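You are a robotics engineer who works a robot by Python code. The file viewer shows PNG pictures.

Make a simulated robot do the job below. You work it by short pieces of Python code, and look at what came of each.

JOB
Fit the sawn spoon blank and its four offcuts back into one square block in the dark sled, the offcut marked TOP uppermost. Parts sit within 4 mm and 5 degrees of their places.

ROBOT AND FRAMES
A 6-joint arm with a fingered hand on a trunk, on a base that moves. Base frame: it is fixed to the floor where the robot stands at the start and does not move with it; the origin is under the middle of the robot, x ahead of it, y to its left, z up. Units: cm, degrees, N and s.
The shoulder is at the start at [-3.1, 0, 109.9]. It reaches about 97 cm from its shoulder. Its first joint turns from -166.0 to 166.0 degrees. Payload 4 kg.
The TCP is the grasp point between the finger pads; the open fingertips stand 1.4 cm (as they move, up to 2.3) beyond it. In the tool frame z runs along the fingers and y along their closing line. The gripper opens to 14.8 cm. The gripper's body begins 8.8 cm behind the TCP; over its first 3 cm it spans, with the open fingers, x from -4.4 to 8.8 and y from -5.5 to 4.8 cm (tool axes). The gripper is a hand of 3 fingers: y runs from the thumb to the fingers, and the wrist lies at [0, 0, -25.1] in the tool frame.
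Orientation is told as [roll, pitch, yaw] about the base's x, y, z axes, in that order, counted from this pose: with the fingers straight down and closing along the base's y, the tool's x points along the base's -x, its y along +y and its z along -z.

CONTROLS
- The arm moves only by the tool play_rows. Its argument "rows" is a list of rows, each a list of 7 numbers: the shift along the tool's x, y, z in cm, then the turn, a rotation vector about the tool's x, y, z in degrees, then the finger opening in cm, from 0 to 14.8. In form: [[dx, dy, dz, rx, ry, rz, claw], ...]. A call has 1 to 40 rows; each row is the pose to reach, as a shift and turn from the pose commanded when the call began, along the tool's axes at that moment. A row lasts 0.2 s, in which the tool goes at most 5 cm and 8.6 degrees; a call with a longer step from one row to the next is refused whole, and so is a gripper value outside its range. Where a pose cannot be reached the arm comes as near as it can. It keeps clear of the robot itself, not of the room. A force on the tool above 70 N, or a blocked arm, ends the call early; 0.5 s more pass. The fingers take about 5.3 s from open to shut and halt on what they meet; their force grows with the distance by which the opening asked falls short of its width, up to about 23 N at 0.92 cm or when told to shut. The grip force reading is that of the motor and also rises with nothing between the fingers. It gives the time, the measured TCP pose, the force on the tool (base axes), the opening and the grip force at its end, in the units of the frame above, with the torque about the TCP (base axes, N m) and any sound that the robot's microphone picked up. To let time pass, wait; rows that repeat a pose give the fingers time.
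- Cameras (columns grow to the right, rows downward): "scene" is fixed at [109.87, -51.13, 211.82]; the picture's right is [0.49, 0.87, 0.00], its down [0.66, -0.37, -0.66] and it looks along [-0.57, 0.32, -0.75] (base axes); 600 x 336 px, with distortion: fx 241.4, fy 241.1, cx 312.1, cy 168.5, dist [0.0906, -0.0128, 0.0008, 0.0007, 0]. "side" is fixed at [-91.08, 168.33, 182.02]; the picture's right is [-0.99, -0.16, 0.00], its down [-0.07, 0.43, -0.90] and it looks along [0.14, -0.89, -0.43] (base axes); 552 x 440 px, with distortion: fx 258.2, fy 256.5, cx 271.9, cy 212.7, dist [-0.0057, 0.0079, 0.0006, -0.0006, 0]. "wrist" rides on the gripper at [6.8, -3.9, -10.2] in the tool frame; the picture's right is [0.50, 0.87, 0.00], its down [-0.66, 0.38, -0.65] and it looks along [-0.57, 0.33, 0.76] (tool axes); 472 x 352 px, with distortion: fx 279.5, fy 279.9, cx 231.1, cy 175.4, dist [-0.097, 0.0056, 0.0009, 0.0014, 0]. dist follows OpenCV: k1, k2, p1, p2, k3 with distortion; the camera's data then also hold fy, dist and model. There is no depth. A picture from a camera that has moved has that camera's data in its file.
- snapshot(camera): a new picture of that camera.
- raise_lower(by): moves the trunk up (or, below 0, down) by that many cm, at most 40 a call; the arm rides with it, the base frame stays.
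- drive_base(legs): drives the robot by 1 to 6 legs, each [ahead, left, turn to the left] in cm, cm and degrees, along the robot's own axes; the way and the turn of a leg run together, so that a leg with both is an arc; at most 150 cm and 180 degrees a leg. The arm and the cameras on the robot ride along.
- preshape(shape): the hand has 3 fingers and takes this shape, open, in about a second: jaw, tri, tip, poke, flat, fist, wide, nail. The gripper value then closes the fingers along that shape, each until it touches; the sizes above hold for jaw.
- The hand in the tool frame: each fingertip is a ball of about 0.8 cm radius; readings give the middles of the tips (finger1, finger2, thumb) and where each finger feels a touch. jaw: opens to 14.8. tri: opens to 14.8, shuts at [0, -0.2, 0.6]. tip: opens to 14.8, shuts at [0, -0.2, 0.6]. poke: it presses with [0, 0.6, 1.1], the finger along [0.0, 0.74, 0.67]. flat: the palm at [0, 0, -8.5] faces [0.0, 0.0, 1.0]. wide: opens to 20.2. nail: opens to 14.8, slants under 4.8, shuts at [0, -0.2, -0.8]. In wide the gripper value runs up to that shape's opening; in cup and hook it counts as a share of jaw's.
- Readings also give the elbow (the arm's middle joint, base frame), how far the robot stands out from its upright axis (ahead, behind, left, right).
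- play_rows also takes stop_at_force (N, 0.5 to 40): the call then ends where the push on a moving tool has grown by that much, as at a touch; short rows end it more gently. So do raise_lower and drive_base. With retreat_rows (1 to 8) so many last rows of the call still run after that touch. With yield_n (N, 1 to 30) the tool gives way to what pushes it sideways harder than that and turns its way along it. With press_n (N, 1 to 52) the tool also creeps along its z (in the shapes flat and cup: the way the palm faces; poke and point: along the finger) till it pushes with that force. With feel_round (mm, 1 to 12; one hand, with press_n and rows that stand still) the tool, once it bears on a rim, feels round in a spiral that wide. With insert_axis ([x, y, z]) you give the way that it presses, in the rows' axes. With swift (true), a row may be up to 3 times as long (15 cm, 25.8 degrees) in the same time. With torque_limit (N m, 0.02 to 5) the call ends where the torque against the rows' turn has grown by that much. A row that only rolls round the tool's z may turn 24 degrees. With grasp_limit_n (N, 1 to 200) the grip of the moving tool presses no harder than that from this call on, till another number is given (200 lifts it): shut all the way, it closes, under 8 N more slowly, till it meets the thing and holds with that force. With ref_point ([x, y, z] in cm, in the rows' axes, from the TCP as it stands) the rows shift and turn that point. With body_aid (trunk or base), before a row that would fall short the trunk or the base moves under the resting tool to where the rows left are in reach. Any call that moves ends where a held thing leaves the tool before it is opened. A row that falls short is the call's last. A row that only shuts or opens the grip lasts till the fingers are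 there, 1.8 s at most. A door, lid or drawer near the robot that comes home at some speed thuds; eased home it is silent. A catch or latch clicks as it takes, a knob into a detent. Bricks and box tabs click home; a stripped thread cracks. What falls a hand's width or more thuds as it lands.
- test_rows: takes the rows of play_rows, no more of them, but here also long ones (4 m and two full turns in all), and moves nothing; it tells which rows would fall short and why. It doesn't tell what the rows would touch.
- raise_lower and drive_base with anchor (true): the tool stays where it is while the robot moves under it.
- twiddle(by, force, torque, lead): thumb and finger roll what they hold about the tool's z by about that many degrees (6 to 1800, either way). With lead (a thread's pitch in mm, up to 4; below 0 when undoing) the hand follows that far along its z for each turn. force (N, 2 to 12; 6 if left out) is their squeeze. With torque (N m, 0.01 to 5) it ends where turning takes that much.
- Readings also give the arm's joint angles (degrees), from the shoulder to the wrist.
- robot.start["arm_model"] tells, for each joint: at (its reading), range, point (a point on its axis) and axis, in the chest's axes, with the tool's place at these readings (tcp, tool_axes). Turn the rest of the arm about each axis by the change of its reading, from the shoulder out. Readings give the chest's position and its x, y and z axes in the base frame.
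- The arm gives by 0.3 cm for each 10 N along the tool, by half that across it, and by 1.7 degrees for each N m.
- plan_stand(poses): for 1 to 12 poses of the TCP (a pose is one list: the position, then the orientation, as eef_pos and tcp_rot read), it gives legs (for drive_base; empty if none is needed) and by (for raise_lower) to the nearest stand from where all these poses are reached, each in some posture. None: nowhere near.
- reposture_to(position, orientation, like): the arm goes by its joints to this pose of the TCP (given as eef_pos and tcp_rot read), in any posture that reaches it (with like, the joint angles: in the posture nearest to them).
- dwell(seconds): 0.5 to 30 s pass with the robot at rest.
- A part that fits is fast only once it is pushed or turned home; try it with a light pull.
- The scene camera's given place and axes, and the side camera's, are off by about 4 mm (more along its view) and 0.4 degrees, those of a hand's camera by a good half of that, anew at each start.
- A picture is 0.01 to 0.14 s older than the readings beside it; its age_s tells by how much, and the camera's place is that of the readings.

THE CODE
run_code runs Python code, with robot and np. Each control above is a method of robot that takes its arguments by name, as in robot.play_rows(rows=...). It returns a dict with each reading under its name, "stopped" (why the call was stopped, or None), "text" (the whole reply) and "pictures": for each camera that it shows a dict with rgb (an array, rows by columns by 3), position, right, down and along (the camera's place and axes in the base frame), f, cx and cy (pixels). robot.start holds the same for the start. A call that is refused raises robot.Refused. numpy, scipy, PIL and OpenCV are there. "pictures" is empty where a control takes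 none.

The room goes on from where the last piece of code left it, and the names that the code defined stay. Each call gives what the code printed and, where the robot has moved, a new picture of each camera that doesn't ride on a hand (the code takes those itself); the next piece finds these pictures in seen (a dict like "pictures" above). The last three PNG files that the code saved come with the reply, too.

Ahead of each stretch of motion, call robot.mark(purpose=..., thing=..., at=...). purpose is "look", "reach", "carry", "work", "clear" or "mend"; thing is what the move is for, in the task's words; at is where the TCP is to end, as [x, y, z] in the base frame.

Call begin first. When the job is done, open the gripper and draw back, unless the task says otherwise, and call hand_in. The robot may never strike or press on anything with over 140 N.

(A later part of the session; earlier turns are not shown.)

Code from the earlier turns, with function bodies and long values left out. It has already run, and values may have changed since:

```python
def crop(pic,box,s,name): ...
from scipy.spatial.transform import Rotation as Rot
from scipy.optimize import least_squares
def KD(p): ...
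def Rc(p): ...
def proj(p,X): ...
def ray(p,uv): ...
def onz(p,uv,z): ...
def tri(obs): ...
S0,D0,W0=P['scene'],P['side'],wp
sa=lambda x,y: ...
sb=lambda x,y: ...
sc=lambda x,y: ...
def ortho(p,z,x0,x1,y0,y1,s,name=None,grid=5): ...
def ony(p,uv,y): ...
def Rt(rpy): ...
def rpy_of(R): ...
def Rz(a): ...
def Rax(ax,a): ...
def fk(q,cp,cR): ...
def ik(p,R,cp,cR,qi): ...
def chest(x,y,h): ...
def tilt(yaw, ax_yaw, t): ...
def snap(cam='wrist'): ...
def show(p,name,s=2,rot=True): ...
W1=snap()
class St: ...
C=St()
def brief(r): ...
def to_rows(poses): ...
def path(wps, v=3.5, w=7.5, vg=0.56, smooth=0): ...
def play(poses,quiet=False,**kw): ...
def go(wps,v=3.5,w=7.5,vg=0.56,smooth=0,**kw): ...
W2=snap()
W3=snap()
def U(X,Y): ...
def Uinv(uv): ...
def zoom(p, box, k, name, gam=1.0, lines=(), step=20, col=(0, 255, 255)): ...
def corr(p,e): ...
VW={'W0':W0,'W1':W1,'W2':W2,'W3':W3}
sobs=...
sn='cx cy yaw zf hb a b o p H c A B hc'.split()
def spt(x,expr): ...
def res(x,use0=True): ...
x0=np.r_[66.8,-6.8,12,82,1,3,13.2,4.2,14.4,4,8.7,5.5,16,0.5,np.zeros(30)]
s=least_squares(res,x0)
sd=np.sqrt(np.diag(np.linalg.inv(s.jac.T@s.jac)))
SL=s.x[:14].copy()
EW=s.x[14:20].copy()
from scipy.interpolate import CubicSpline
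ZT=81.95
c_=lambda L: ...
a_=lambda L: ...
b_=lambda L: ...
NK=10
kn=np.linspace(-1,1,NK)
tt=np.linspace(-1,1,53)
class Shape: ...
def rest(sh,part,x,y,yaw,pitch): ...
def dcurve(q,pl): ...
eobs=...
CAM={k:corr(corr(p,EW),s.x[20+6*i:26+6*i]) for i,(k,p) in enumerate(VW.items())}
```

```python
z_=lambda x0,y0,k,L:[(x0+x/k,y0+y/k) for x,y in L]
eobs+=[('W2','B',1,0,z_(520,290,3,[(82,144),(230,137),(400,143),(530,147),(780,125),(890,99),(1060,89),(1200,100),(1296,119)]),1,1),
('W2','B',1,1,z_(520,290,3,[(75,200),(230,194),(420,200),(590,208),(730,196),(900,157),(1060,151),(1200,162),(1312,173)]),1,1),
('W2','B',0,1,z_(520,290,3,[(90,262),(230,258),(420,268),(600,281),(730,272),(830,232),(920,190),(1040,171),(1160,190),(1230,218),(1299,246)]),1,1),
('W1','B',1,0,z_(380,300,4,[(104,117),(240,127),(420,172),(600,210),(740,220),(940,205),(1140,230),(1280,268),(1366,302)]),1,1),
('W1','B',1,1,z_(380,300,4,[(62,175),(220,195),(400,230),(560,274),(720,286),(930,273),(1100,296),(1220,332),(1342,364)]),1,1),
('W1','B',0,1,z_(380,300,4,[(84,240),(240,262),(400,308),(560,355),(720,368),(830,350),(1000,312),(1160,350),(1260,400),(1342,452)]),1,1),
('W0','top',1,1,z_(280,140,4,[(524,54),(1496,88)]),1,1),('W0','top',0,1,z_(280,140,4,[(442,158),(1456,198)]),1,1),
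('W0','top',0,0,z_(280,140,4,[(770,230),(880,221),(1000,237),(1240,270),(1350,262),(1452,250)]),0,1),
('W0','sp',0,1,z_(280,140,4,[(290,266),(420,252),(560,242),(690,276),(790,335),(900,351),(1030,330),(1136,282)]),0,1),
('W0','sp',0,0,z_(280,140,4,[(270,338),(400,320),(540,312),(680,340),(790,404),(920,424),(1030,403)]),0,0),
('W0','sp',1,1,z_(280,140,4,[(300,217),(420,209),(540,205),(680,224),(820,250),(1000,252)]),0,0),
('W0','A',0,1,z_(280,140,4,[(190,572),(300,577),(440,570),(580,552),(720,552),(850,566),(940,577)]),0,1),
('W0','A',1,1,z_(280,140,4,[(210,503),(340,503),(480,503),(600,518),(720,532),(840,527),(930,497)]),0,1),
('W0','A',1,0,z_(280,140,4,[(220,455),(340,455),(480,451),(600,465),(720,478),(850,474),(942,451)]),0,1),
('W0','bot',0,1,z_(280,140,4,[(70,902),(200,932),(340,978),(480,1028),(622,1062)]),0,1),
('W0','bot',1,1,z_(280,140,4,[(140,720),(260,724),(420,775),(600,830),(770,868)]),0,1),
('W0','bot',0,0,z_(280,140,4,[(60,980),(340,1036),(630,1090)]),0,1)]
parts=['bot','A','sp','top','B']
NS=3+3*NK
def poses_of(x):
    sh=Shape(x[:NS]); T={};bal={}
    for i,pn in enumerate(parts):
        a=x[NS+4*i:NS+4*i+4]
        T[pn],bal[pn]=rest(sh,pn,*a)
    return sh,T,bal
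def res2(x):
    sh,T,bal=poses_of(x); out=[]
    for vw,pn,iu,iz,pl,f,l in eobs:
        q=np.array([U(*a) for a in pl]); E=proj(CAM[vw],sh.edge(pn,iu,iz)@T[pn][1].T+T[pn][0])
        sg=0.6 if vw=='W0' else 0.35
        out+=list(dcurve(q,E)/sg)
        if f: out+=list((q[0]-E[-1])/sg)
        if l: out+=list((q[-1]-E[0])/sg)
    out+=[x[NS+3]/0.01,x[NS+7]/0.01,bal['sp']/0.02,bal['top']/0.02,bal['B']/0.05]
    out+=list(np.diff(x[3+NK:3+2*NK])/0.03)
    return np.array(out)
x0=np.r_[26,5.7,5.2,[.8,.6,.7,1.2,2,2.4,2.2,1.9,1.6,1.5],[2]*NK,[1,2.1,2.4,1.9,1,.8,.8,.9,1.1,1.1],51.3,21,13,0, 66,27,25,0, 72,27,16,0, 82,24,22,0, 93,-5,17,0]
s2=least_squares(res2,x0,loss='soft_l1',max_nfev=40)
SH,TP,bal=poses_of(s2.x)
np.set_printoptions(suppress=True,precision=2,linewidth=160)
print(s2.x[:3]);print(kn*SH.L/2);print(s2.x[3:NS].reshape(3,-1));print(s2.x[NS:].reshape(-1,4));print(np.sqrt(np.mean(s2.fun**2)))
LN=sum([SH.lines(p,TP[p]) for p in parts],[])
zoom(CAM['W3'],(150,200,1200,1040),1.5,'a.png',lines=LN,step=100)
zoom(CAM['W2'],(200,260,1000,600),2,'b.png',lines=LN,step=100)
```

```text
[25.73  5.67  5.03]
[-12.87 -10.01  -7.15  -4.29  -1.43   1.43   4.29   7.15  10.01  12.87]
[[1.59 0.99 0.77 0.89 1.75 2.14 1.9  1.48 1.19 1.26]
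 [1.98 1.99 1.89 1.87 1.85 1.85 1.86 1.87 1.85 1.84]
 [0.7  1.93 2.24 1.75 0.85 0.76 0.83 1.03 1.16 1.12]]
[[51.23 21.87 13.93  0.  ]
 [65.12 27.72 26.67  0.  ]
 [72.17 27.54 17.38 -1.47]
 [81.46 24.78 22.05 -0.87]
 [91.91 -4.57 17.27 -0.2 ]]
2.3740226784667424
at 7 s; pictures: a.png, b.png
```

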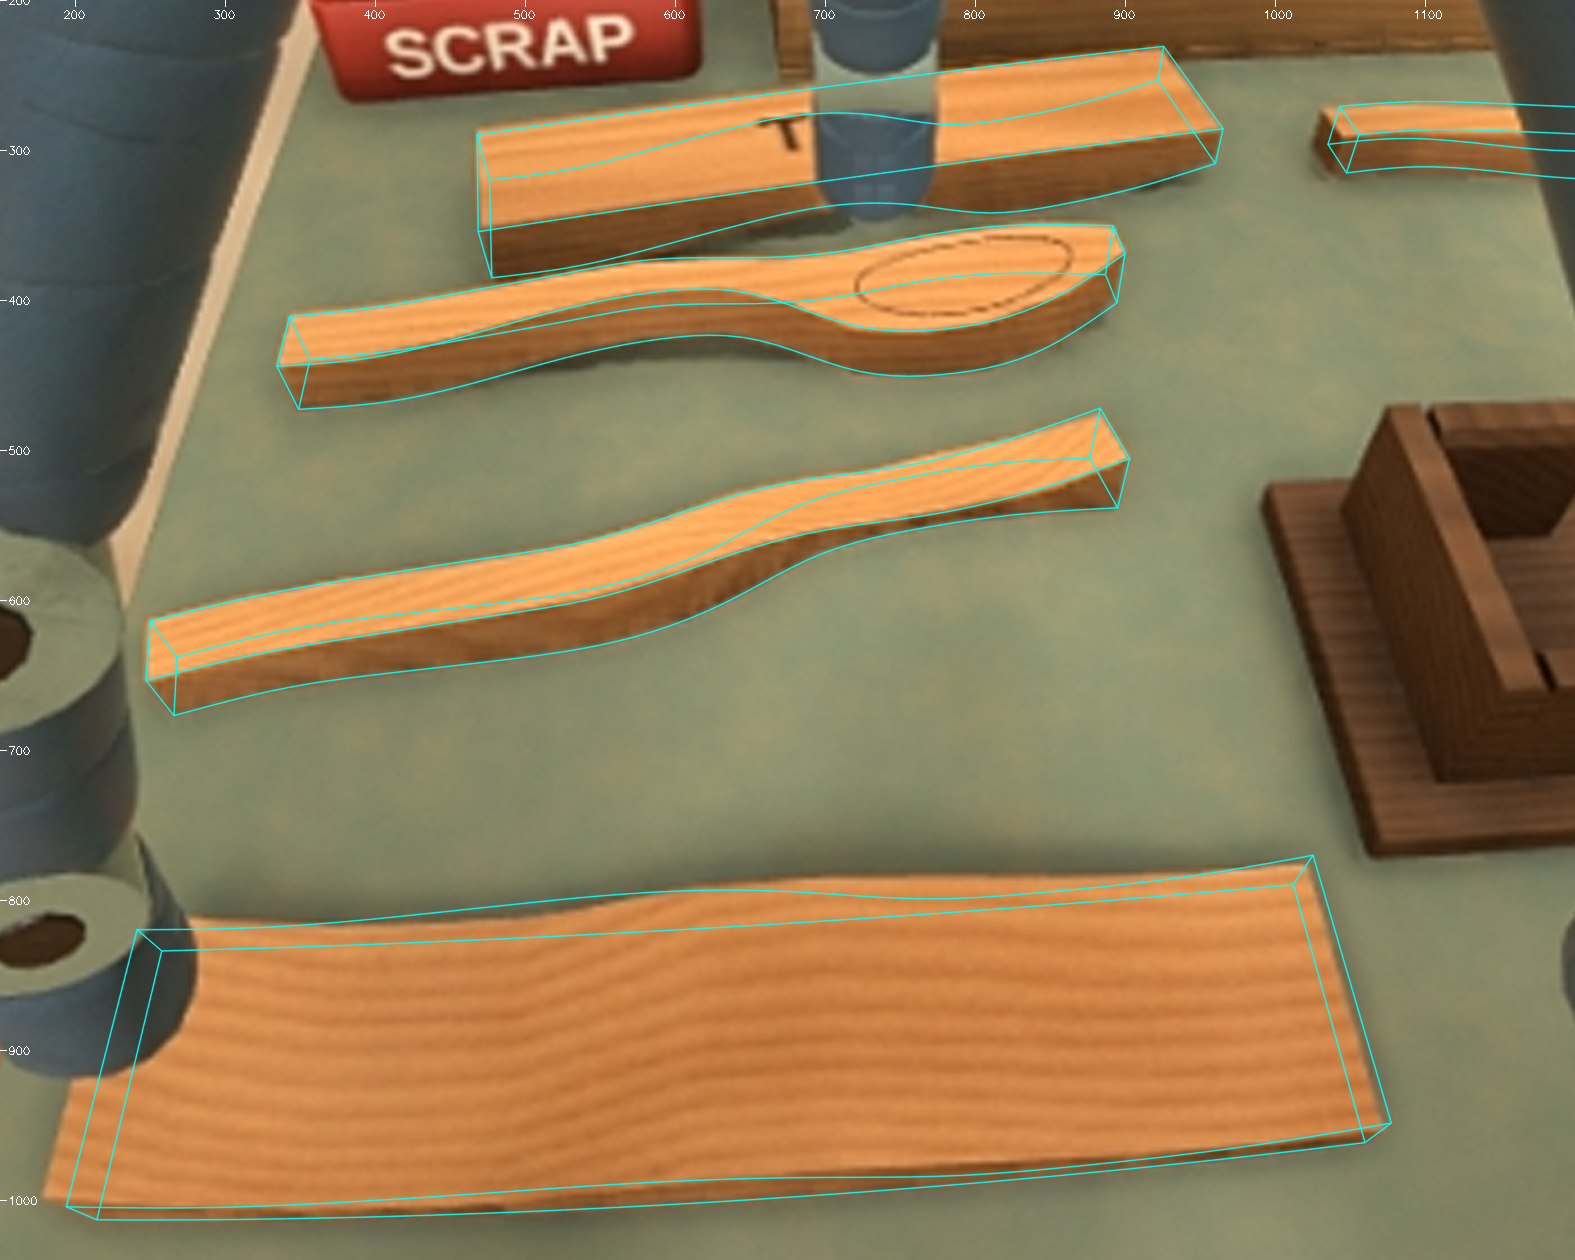

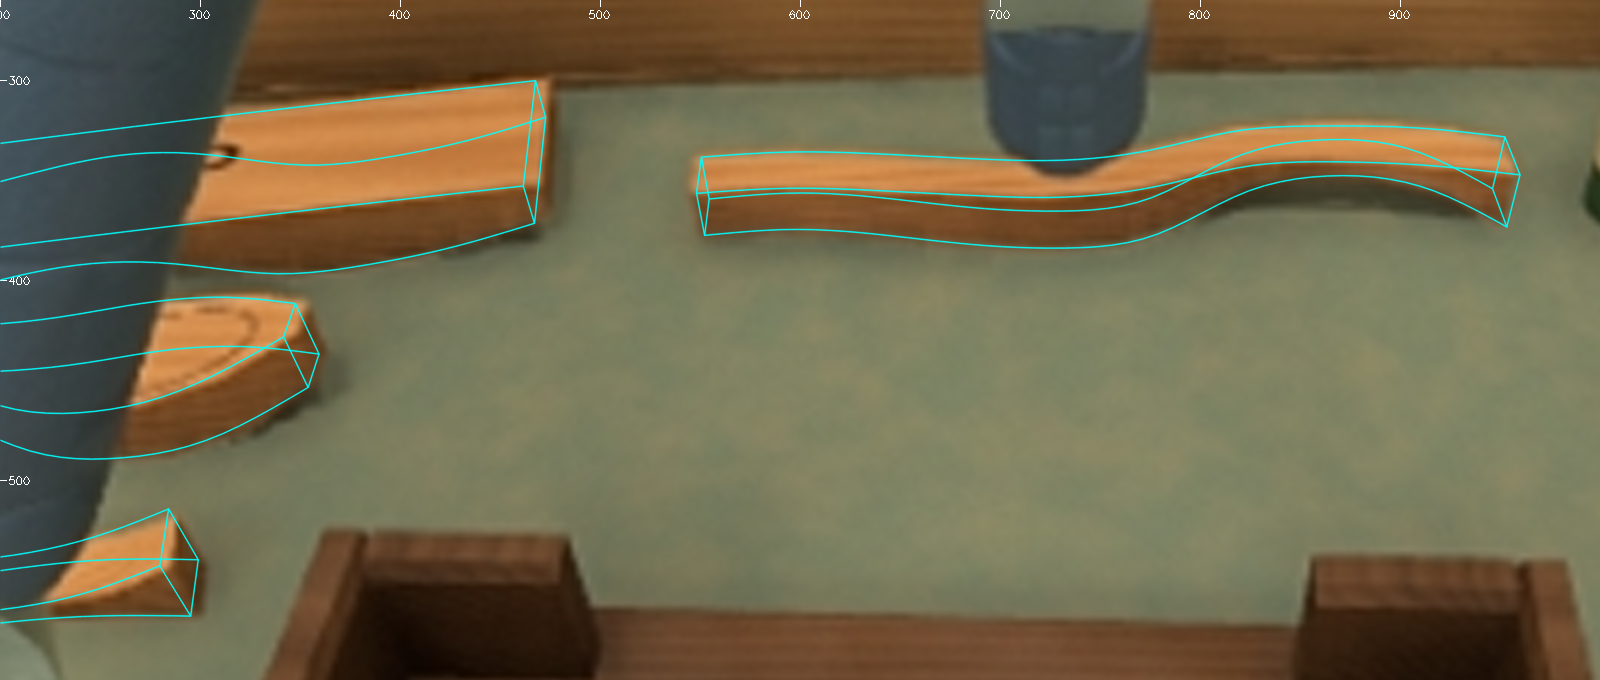

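```python
eobs0=list(eobs)
def flip(ob,pn): return [(vw,p,1-iu,iz,pl[::-1],l,f) if p==pn else (vw,p,iu,iz,pl,f,l) for vw,p,iu,iz,pl,f,l in ob]
eobs=flip(eobs0,'bot'); x1=s2.x.copy(); x1[NS+2]+=180
s3=least_squares(res2,x1,loss='soft_l1',max_nfev=30); print('bottom reversed',s3.cost,'vs',s2.cost)
eobs=flip(flip(eobs0,'bot'),'top'); x1=s3.x.copy(); x1[NS+14]+=180
s4=least_squares(res2,x1,loss='soft_l1',max_nfev=20); print('top reversed too',s4.cost)
eobs=flip(eobs0,'bot')
SH,TP,bal=poses_of(s3.x)
print(s3.x[:3]);print(kn*SH.L/2);print(s3.x[3:NS].reshape(3,-1));print(s3.x[NS:].reshape(-1,4));print(np.sqrt(np.mean(s3.fun**2)))
LN=sum([SH.lines(p,TP[p]) for p in parts],[])
zoom(CAM['W3'],(150,200,1200,1040),1.5,'a.png',lines=LN,step=100)
zoom(CAM['W2'],(200,260,1000,600),2,'b.png',lines=LN,step=100)
zoom(CAM['W0'],(280,140,680,430),4,'c.png',lines=LN,step=100)
```

```text
bottom reversed 157.9646059122205 vs 331.0874080982907
top reversed too 225.36771863395694
[25.74  5.73  5.16]
[-12.87 -10.01  -7.15  -4.29  -1.43   1.43   4.29   7.15  10.01  12.87]
[[2.17 1.35 0.99 1.04 1.84 2.18 1.88 1.35 0.98 0.93]
 [1.79 1.92 1.88 1.86 1.84 1.83 1.84 1.87 1.87 1.87]
 [0.7  1.94 2.26 1.76 0.87 0.78 0.83 1.05 1.17 1.13]]
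[[ 51.27  21.81 194.03  -0.  ]
 [ 65.12  27.8   28.18   0.  ]
 [ 72.13  27.6   17.31   0.01]
 [ 81.43  24.79  22.64   0.01]
 [ 91.94  -4.48  18.57  -0.43]]
1.225904566985608
at 7 s; pictures: a.png, b.png, c.png
```

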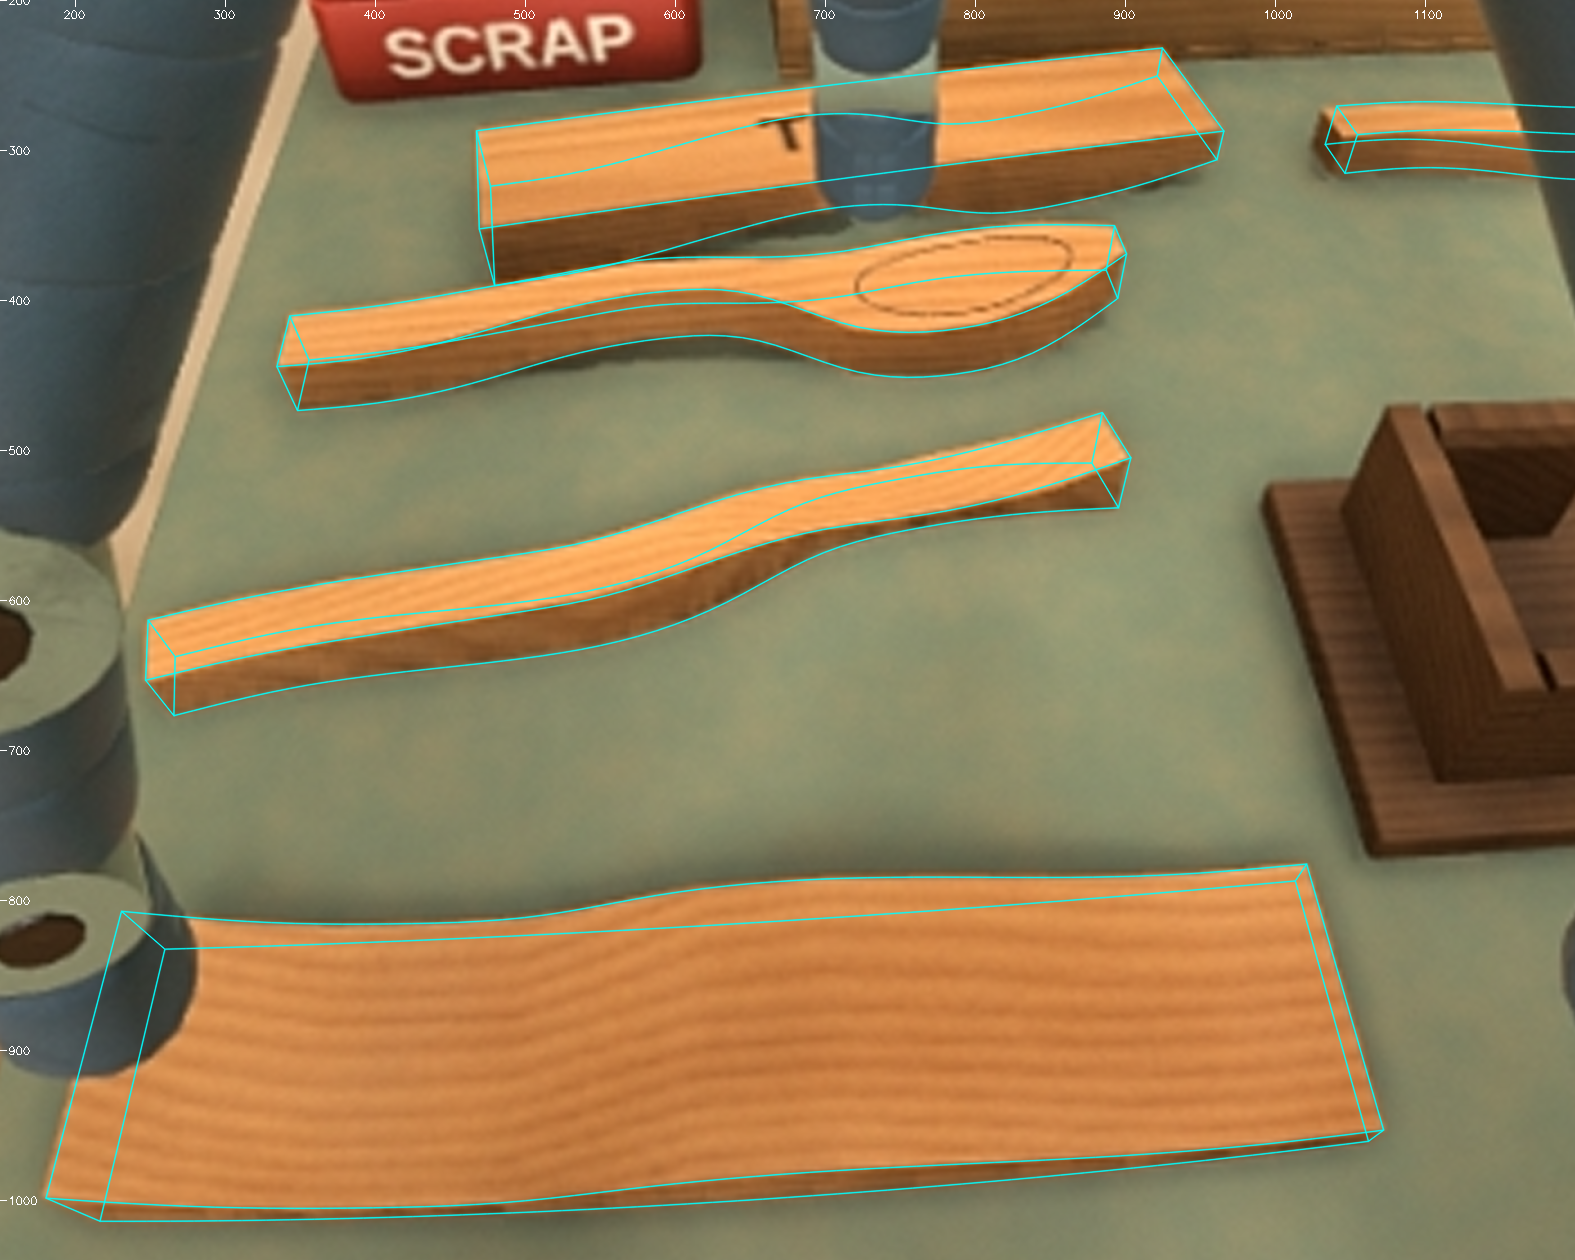

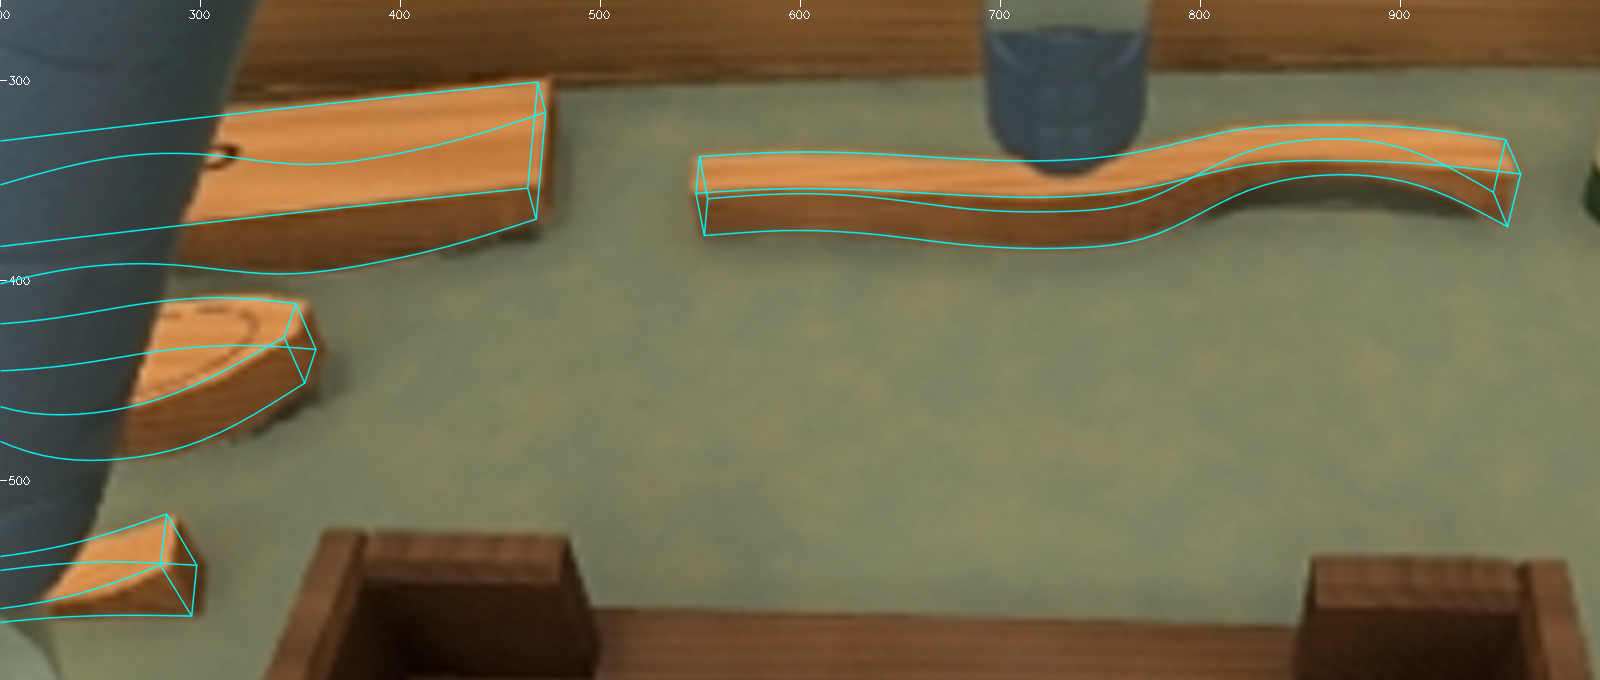

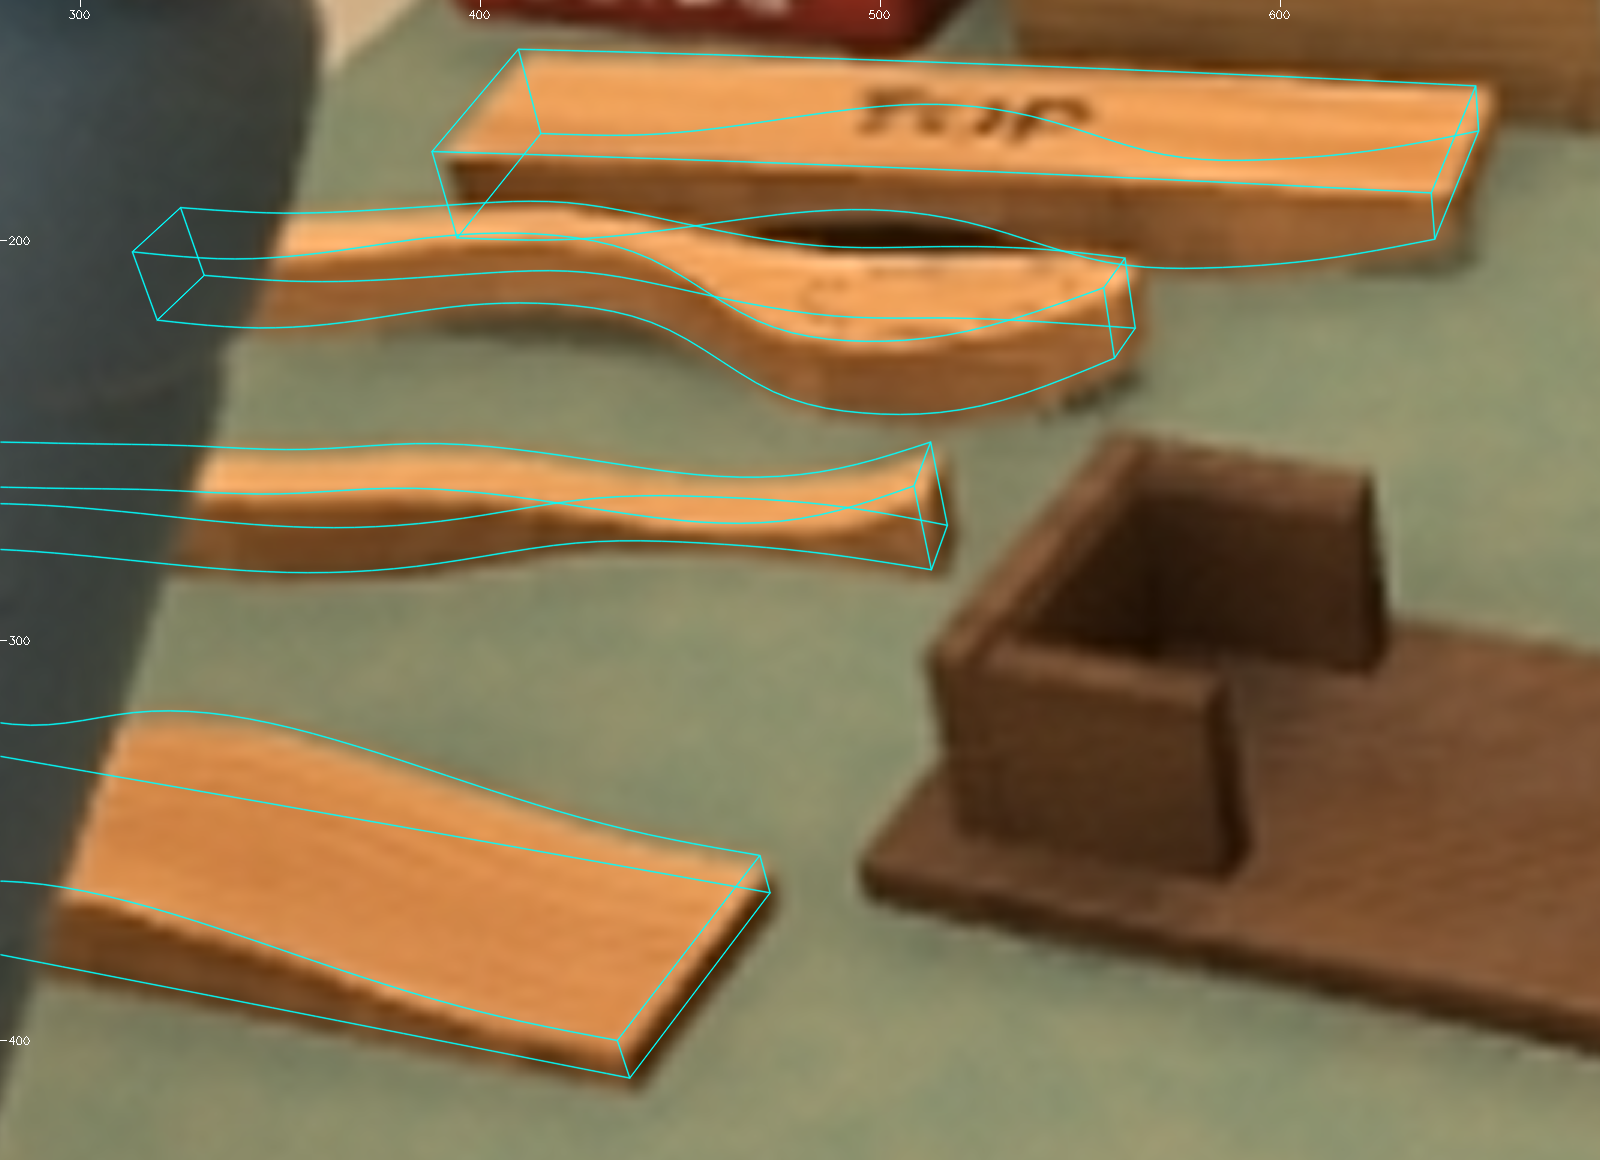

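```python
import time
def joint(x):
    global ZT,CAM
    xs=x[:14]; e=x[14:20]; xp=x[20:20+NS+20]; ev=x[20+NS+20:].reshape(-1,6)
    ZT=xs[3]-xs[4]
    CAM={k:corr(corr(p,e),ev[i]) for i,(k,p) in enumerate(VW.items())}
    out=[]
    for k in set(o[0] for o in sobs):
        ob=[o for o in sobs if o[0]==k]
        out+=list(((proj(CAM[k],np.array([spt(xs,o[1]) for o in ob]))-np.array([U(o[2],o[3]) for o in ob]))/0.35).ravel())
    out+=list(e[:3]/0.25)+list(e[3:]/0.25)
    for i,k in enumerate(VW): out+=list(ev[i,:3]/(0.2 if k=='W0' else 0.05))+list(ev[i,3:]/(0.2 if k=='W0' else 0.1))
    return np.r_[out,res2(xp)]
t0=time.time()
xj=np.r_[s.x[:20],s3.x,s.x[20:]]
sj=least_squares(joint,xj,loss='soft_l1',f_scale=2,max_nfev=12); joint(sj.x)
def report(sj):
    global SH,TP,SL,EW
    joint(sj.x); xp=sj.x[20:20+NS+20]; SH,TP,bal=poses_of(xp); SL=sj.x[:14].copy(); EW=sj.x[14:20].copy()
    print('cost',sj.cost,len(sj.fun),'ZT',ZT); print(dict(zip(sn,np.round(SL,2).tolist()))); print('EW',EW); print(sj.x[20+NS+20:].reshape(-1,6))
    print(xp[:3]);print(kn*SH.L/2);print(xp[3:NS].reshape(3,-1));print(xp[NS:].reshape(-1,4))
report(sj); print(time.time()-t0)
```

```text
cost 141.7085476536418 482 ZT 81.78665829868852
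{'cx': 66.69, 'cy': -6.22, 'yaw': 12.11, 'zf': 83.12, 'hb': 1.33, 'a': 3.04, 'b': 13.2, 'o': 4.18, 'p': 14.29, 'H': 4.1, 'c': 8.54, 'A': 5.48, 'B': 15.95, 'hc': 0.46}
EW [ 0.21 -0.   -0.01  0.08 -0.13 -0.04]
[[-0.01  0.03 -0.01 -0.01 -0.14 -0.09]
 [ 0.   -0.03 -0.03 -0.03 -0.08  0.05]
 [ 0.01  0.03  0.07  0.    0.05 -0.02]
 [-0.   -0.01 -0.04  0.04  0.05 -0.01]]
[25.95  5.79  5.32]
[-12.98 -10.09  -7.21  -4.33  -1.44   1.44   4.33   7.21  10.09  12.98]
[[2.23 1.42 1.02 1.07 1.92 2.24 1.93 1.4  0.99 0.93]
 [1.85 1.95 1.92 1.9  1.87 1.85 1.86 1.89 1.9  1.9 ]
 [0.7  1.96 2.27 1.77 0.86 0.75 0.85 1.06 1.18 1.15]]
[[ 51.34  21.86 194.    -0.  ]
 [ 65.38  27.95  28.35  -0.  ]
 [ 72.44  27.72  17.21   0.07]
 [ 81.84  24.87  22.82   0.1 ]
 [ 92.29  -4.25  18.72  -0.32]]
4.767765998840332
at 7 s; pictures: none, as the robot has not moved
```

```python
def X(T,p): return T[0]+T[1]@np.array(p,float)
gp=X(TP['bot'],[1.23,1.7,0]); print(gp)
robot.mark(purpose='reach',thing='bottom offcut',at=[gp[0],gp[1],84.2])
ps=path([([gp[0],gp[1],89.5],Rt([0,0,104]),10.0)],w=8.4)
print(robot.test_rows(rows=to_rows(ps+[(np.array([gp[0],gp[1],84.]),Rt([0,0,104]),10)]))['text'])
r=play(ps)
W4=snap(); 
LN=sum([SH.lines(p,TP[p]) for p in parts],[])
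zoom(corr(W4,EW),(0,0,1416,1056),1,'a.png',lines=LN,step=100)
```

```text
[50.56 19.92 81.79]
every row is in reach
fingertips at the last pose, as now bent (base frame): [[48.5, 12.0, 83.4], [45.1, 25.8, 83.4], [58.7, 21.9, 83.4]]
{'t': 10.4, 'stopped': None, 'eef_pos': [50.74, 20.03, 89.61], 'tcp_rot': [-0.1, 0.0, 104.0], 'contact_force': [0.7, -0.3, 0.5], 'ft_torque': [0.01, -0.01, -0.03], 'grip_width': 9.9, 'gripper_force': 0.0, 'fingertips': [[5.06, 2.8, 0.58], [-4.98, 2.85, 0.61], [-0.02, -5.75, 0.6]], 'joint angles': [-52.0, 15.4, 0.0, 131.8, -15.0, 28.0, -129.2]}
{"joints allow a turn about the tool's z of": [300.0, -40.0], 'trunk travel left (down, up)': [-25.1, 6.6]}
cmd-meas [-0.18 -0.11 -0.11] [-0.02  0.1  -0.  ]
at 10 s; pictures: scene, side, a.png
```

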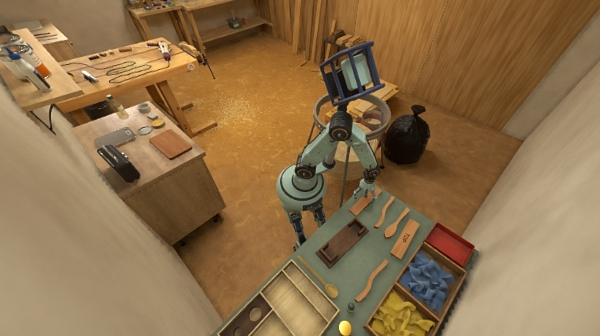

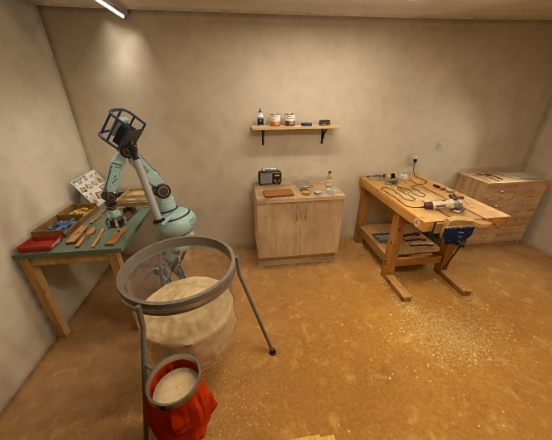

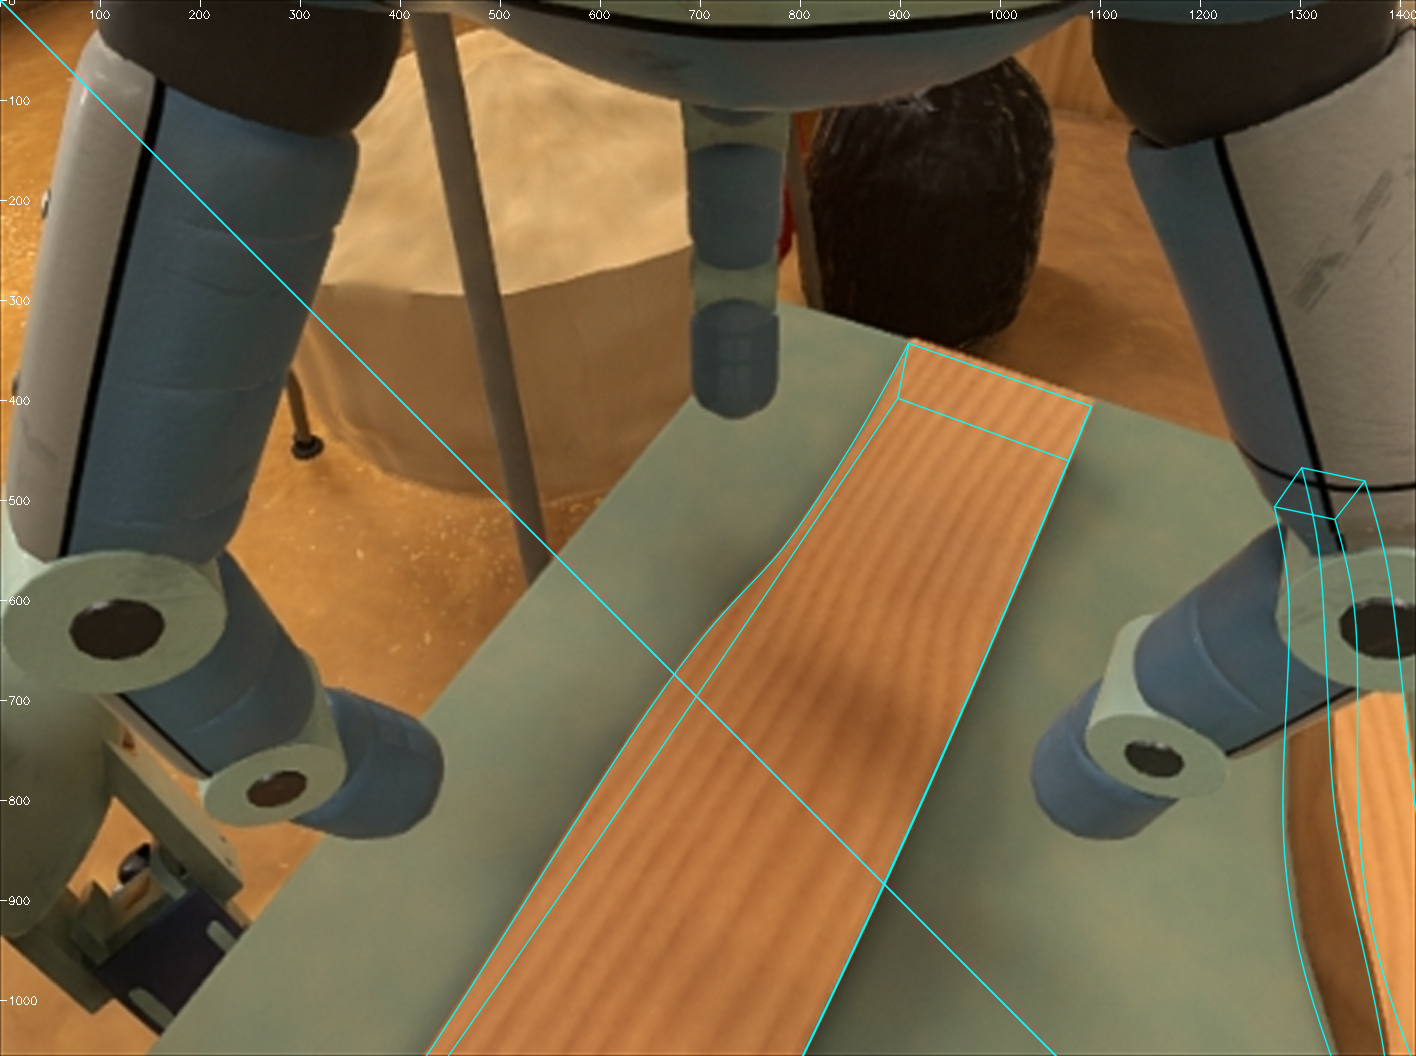

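```python
from scipy.ndimage import map_coordinates
def snapedge(p,P3,rad=2.5,chan=None):
    E=proj(p,P3); img=np.asarray(p['rgb']).astype(float)
    d=np.gradient(E,axis=0); d/=np.linalg.norm(d,axis=1)[:,None]; n=np.c_[-d[:,1],d[:,0]]
    ss=np.arange(-rad-1,rad+1.01,0.25); out=[]
    for e,dd,nn in zip(E,d,n):
        if not(3<e[0]<468 and 3<e[1]<348): continue
        Q=e+ss[:,None,None]*nn+np.array([-1.5,-.5,.5,1.5])[None,:,None]*dd
        pr=np.stack([map_coordinates(img[...,c],[Q[...,1],Q[...,0]],order=1).mean(1) for c in range(3)],1)
        if chan is not None: pr=pr@np.array(chan,float).reshape(3,-1)
        g=np.linalg.norm(pr[4:]-pr[:-4],axis=1); sm=ss[2:-2]; i=g[2:-2].argmax()+2
        w=np.clip(g-0.5*g[i],0,None)*(abs(sm-sm[i])<1.3)
        out.append(e+nn*(w@sm)/w.sum())
    return np.array(out)
def wp_(T,Pp): return np.asarray(Pp)@T[1].T+T[0]
c4=corr(W4,EW); VW['W4']=W4
RG=[1,-1,0]
for iu in (0,1):
    q=snapedge(c4,wp_(TP['bot'],SH.edge('bot',iu,1,np.linspace(0.4,-0.95,14))),chan=RG)
    eobs.append(('W4','bot',iu,1,[tuple(a) for a in Uinv(q)]+[(1095,401) if iu==0 else (911,337)],0,1))
q=snapedge(c4,wp_(TP['A'],SH.edge('A',0,1,np.linspace(0.1,-0.25,6))),chan=RG); print(Uinv(q))
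sj=least_squares(joint,np.r_[sj.x,np.zeros(6)],loss='soft_l1',f_scale=2,max_nfev=12); report(sj)
zoom(CAM['W4'],(860,310,1130,500),4,'a.png',step=20)
zoom(CAM['W4'],(400,300,1416,1056),1.4,'b.png',lines=SH.lines('bot',TP['bot'])+SH.lines('A',TP['A']),step=100)
```

```text
[[1292.14  868.22]
 [1297.44  908.2 ]
 [1305.46  950.76]
 [1318.67  995.79]]
cost 145.9867384375716 522 ZT 81.83868176118283
{'cx': 66.6, 'cy': -6.16, 'yaw': 12.09, 'zf': 83.15, 'hb': 1.31, 'a': 3.04, 'b': 13.19, 'o': 4.17, 'p': 14.29, 'H': 4.1, 'c': 8.54, 'A': 5.48, 'B': 15.94, 'hc': 0.46}
EW [ 0.27 -0.04 -0.04  0.08 -0.16 -0.06]
[[ 0.    0.06  0.   -0.01 -0.12 -0.11]
 [ 0.01 -0.02 -0.02 -0.02 -0.09  0.04]
 [ 0.01  0.03  0.06  0.01  0.06 -0.02]
 [-0.01  0.01 -0.06  0.05  0.09 -0.05]
 [ 0.   -0.02  0.02 -0.02 -0.05  0.05]]
[25.93  5.79  5.31]
[-12.97 -10.08  -7.2   -4.32  -1.44   1.44   4.32   7.2   10.08  12.97]
[[2.24 1.4  1.01 1.07 1.92 2.24 1.94 1.4  0.99 0.93]
 [1.84 1.97 1.92 1.9  1.87 1.85 1.85 1.88 1.9  1.9 ]
 [0.71 1.96 2.26 1.77 0.86 0.75 0.85 1.06 1.18 1.15]]
[[ 51.28  21.92 193.94   0.  ]
 [ 65.31  27.99  28.27  -0.  ]
 [ 72.36  27.76  17.12   0.06]
 [ 81.76  24.9   22.74   0.1 ]
 [ 92.17  -4.2   18.71  -0.3 ]]
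at 10 s; pictures: a.png, b.png
```

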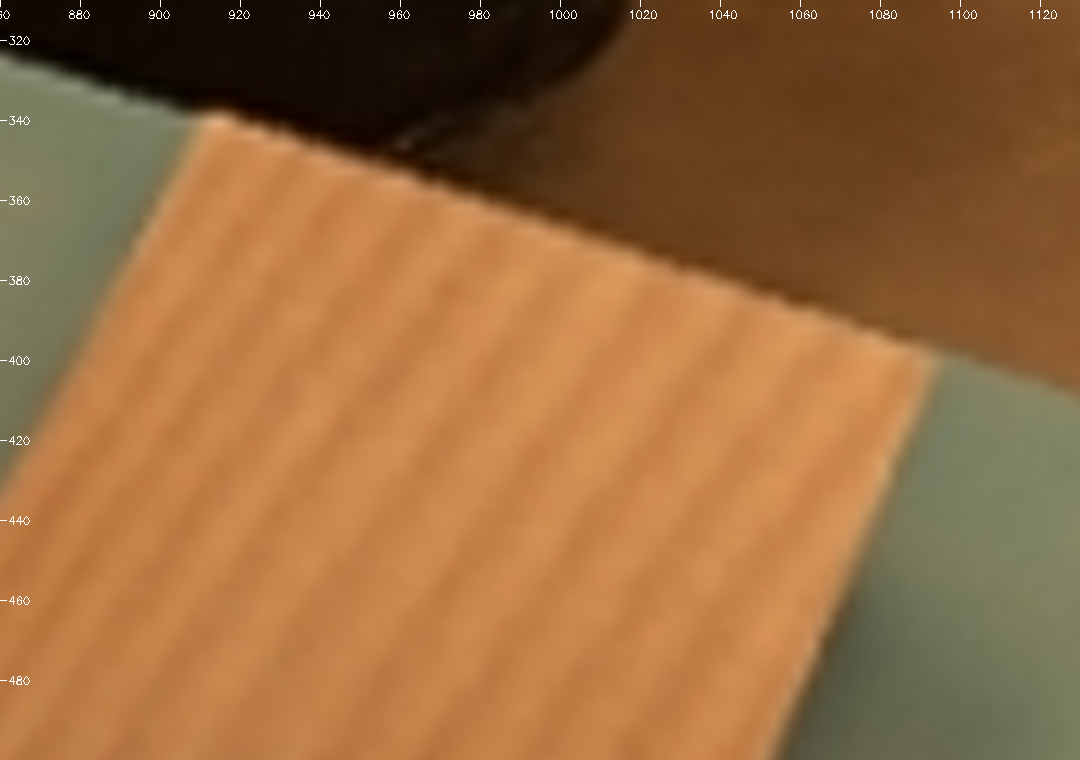

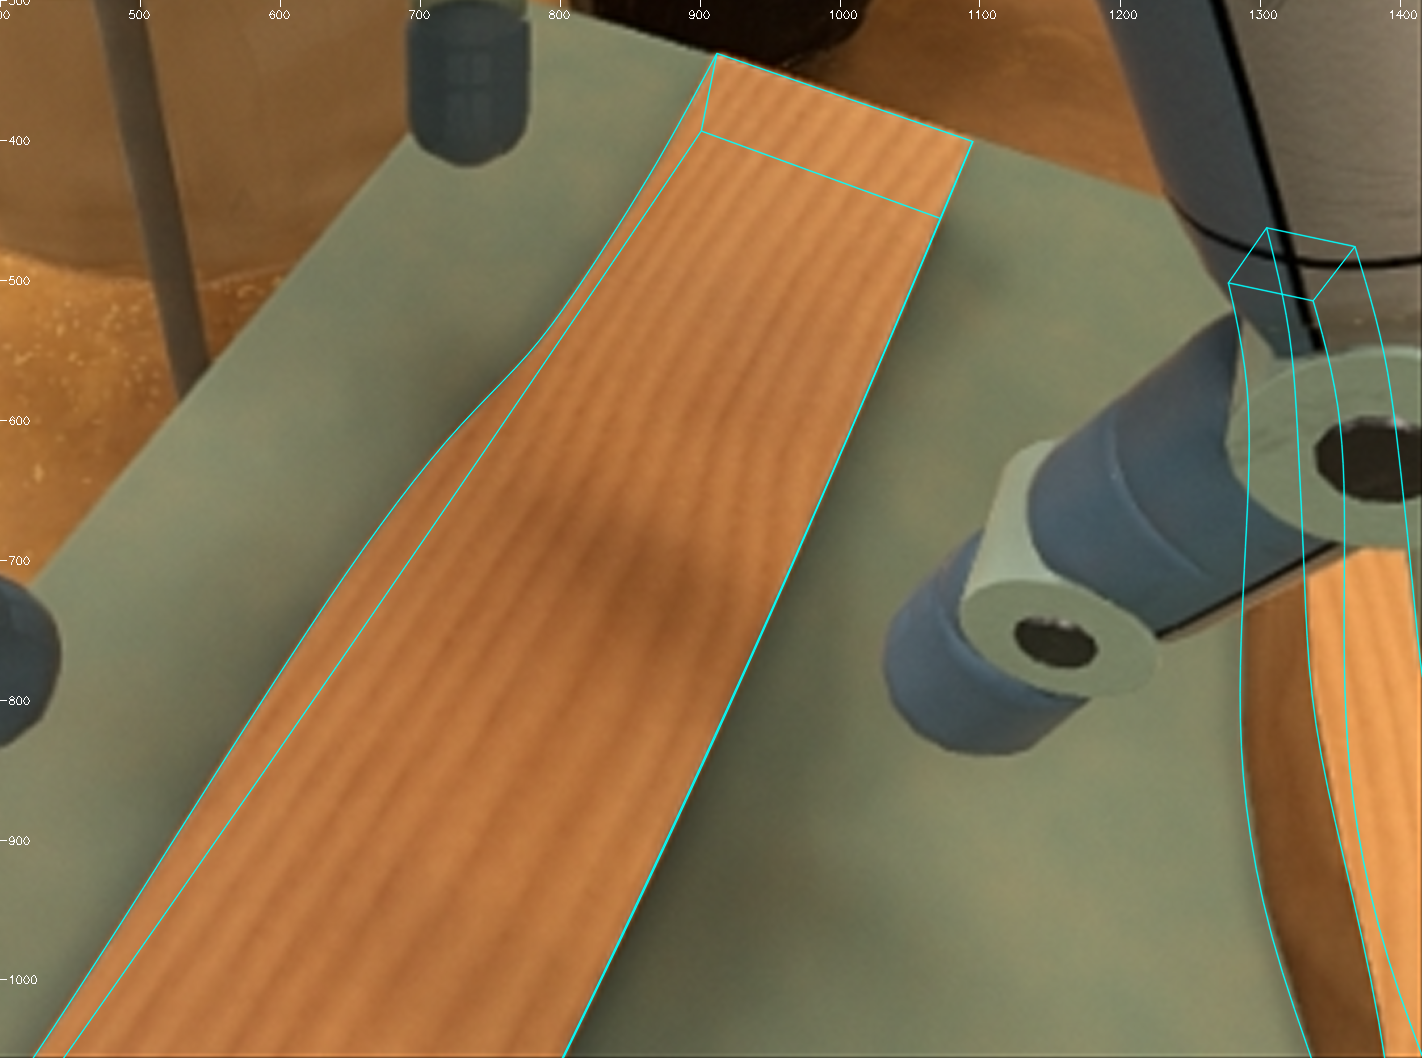

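```python
C.p=C.p+np.array([0.2,0.07,0.05])
gp=X(TP['bot'],[1.23,1.7,1.68]); Rg=Rt([0,0,103.95])
robot.mark(purpose='reach',thing='bottom offcut',at=gp.tolist())
ps=path([(gp,Rg,9.4)],v=1.6)
ps+=[(gp,Rg,9.4),(gp,Rg,7.2)]
r=play(ps,grasp_limit_n=12)
W5=snap()
zoom(corr(W5,EW),(0,0,1416,1056),1,'a.png',lines=SH.lines('bot',TP['bot']),step=100)
```

```text
{'t': 12.5, 'stopped': None, 'eef_pos': [50.47, 19.92, 83.51], 'tcp_rot': [0.0, 0.1, 104.0], 'contact_force': [-1.4, 0.3, 0.3], 'ft_torque': [0.03, -0.01, 0.0], 'grip_width': 7.03, 'gripper_force': 3.6, 'fingertips': [[3.09, 2.22, 0.42], [-3.14, 2.24, 0.42], [-0.06, -4.79, 0.54]], 'joint angles': [-51.3, 24.6, 0.0, 132.5, -22.0, 18.7, -122.1]}
{'mean force': [-0.14, 0.04, 0.74], 'touch': [[3.11, 1.56, 0.41], [-3.03, 1.56, 0.53], [-0.06, -4.25, 0.57]], "joints allow a turn about the tool's z of": [290.0, -50.0], 'trunk travel left (down, up)': [-25.1, 6.6]}
cmd-meas [0.02 0.05 0.01] [ 0.1   0.02 -0.05]
at 13 s; pictures: scene, side, a.png
```

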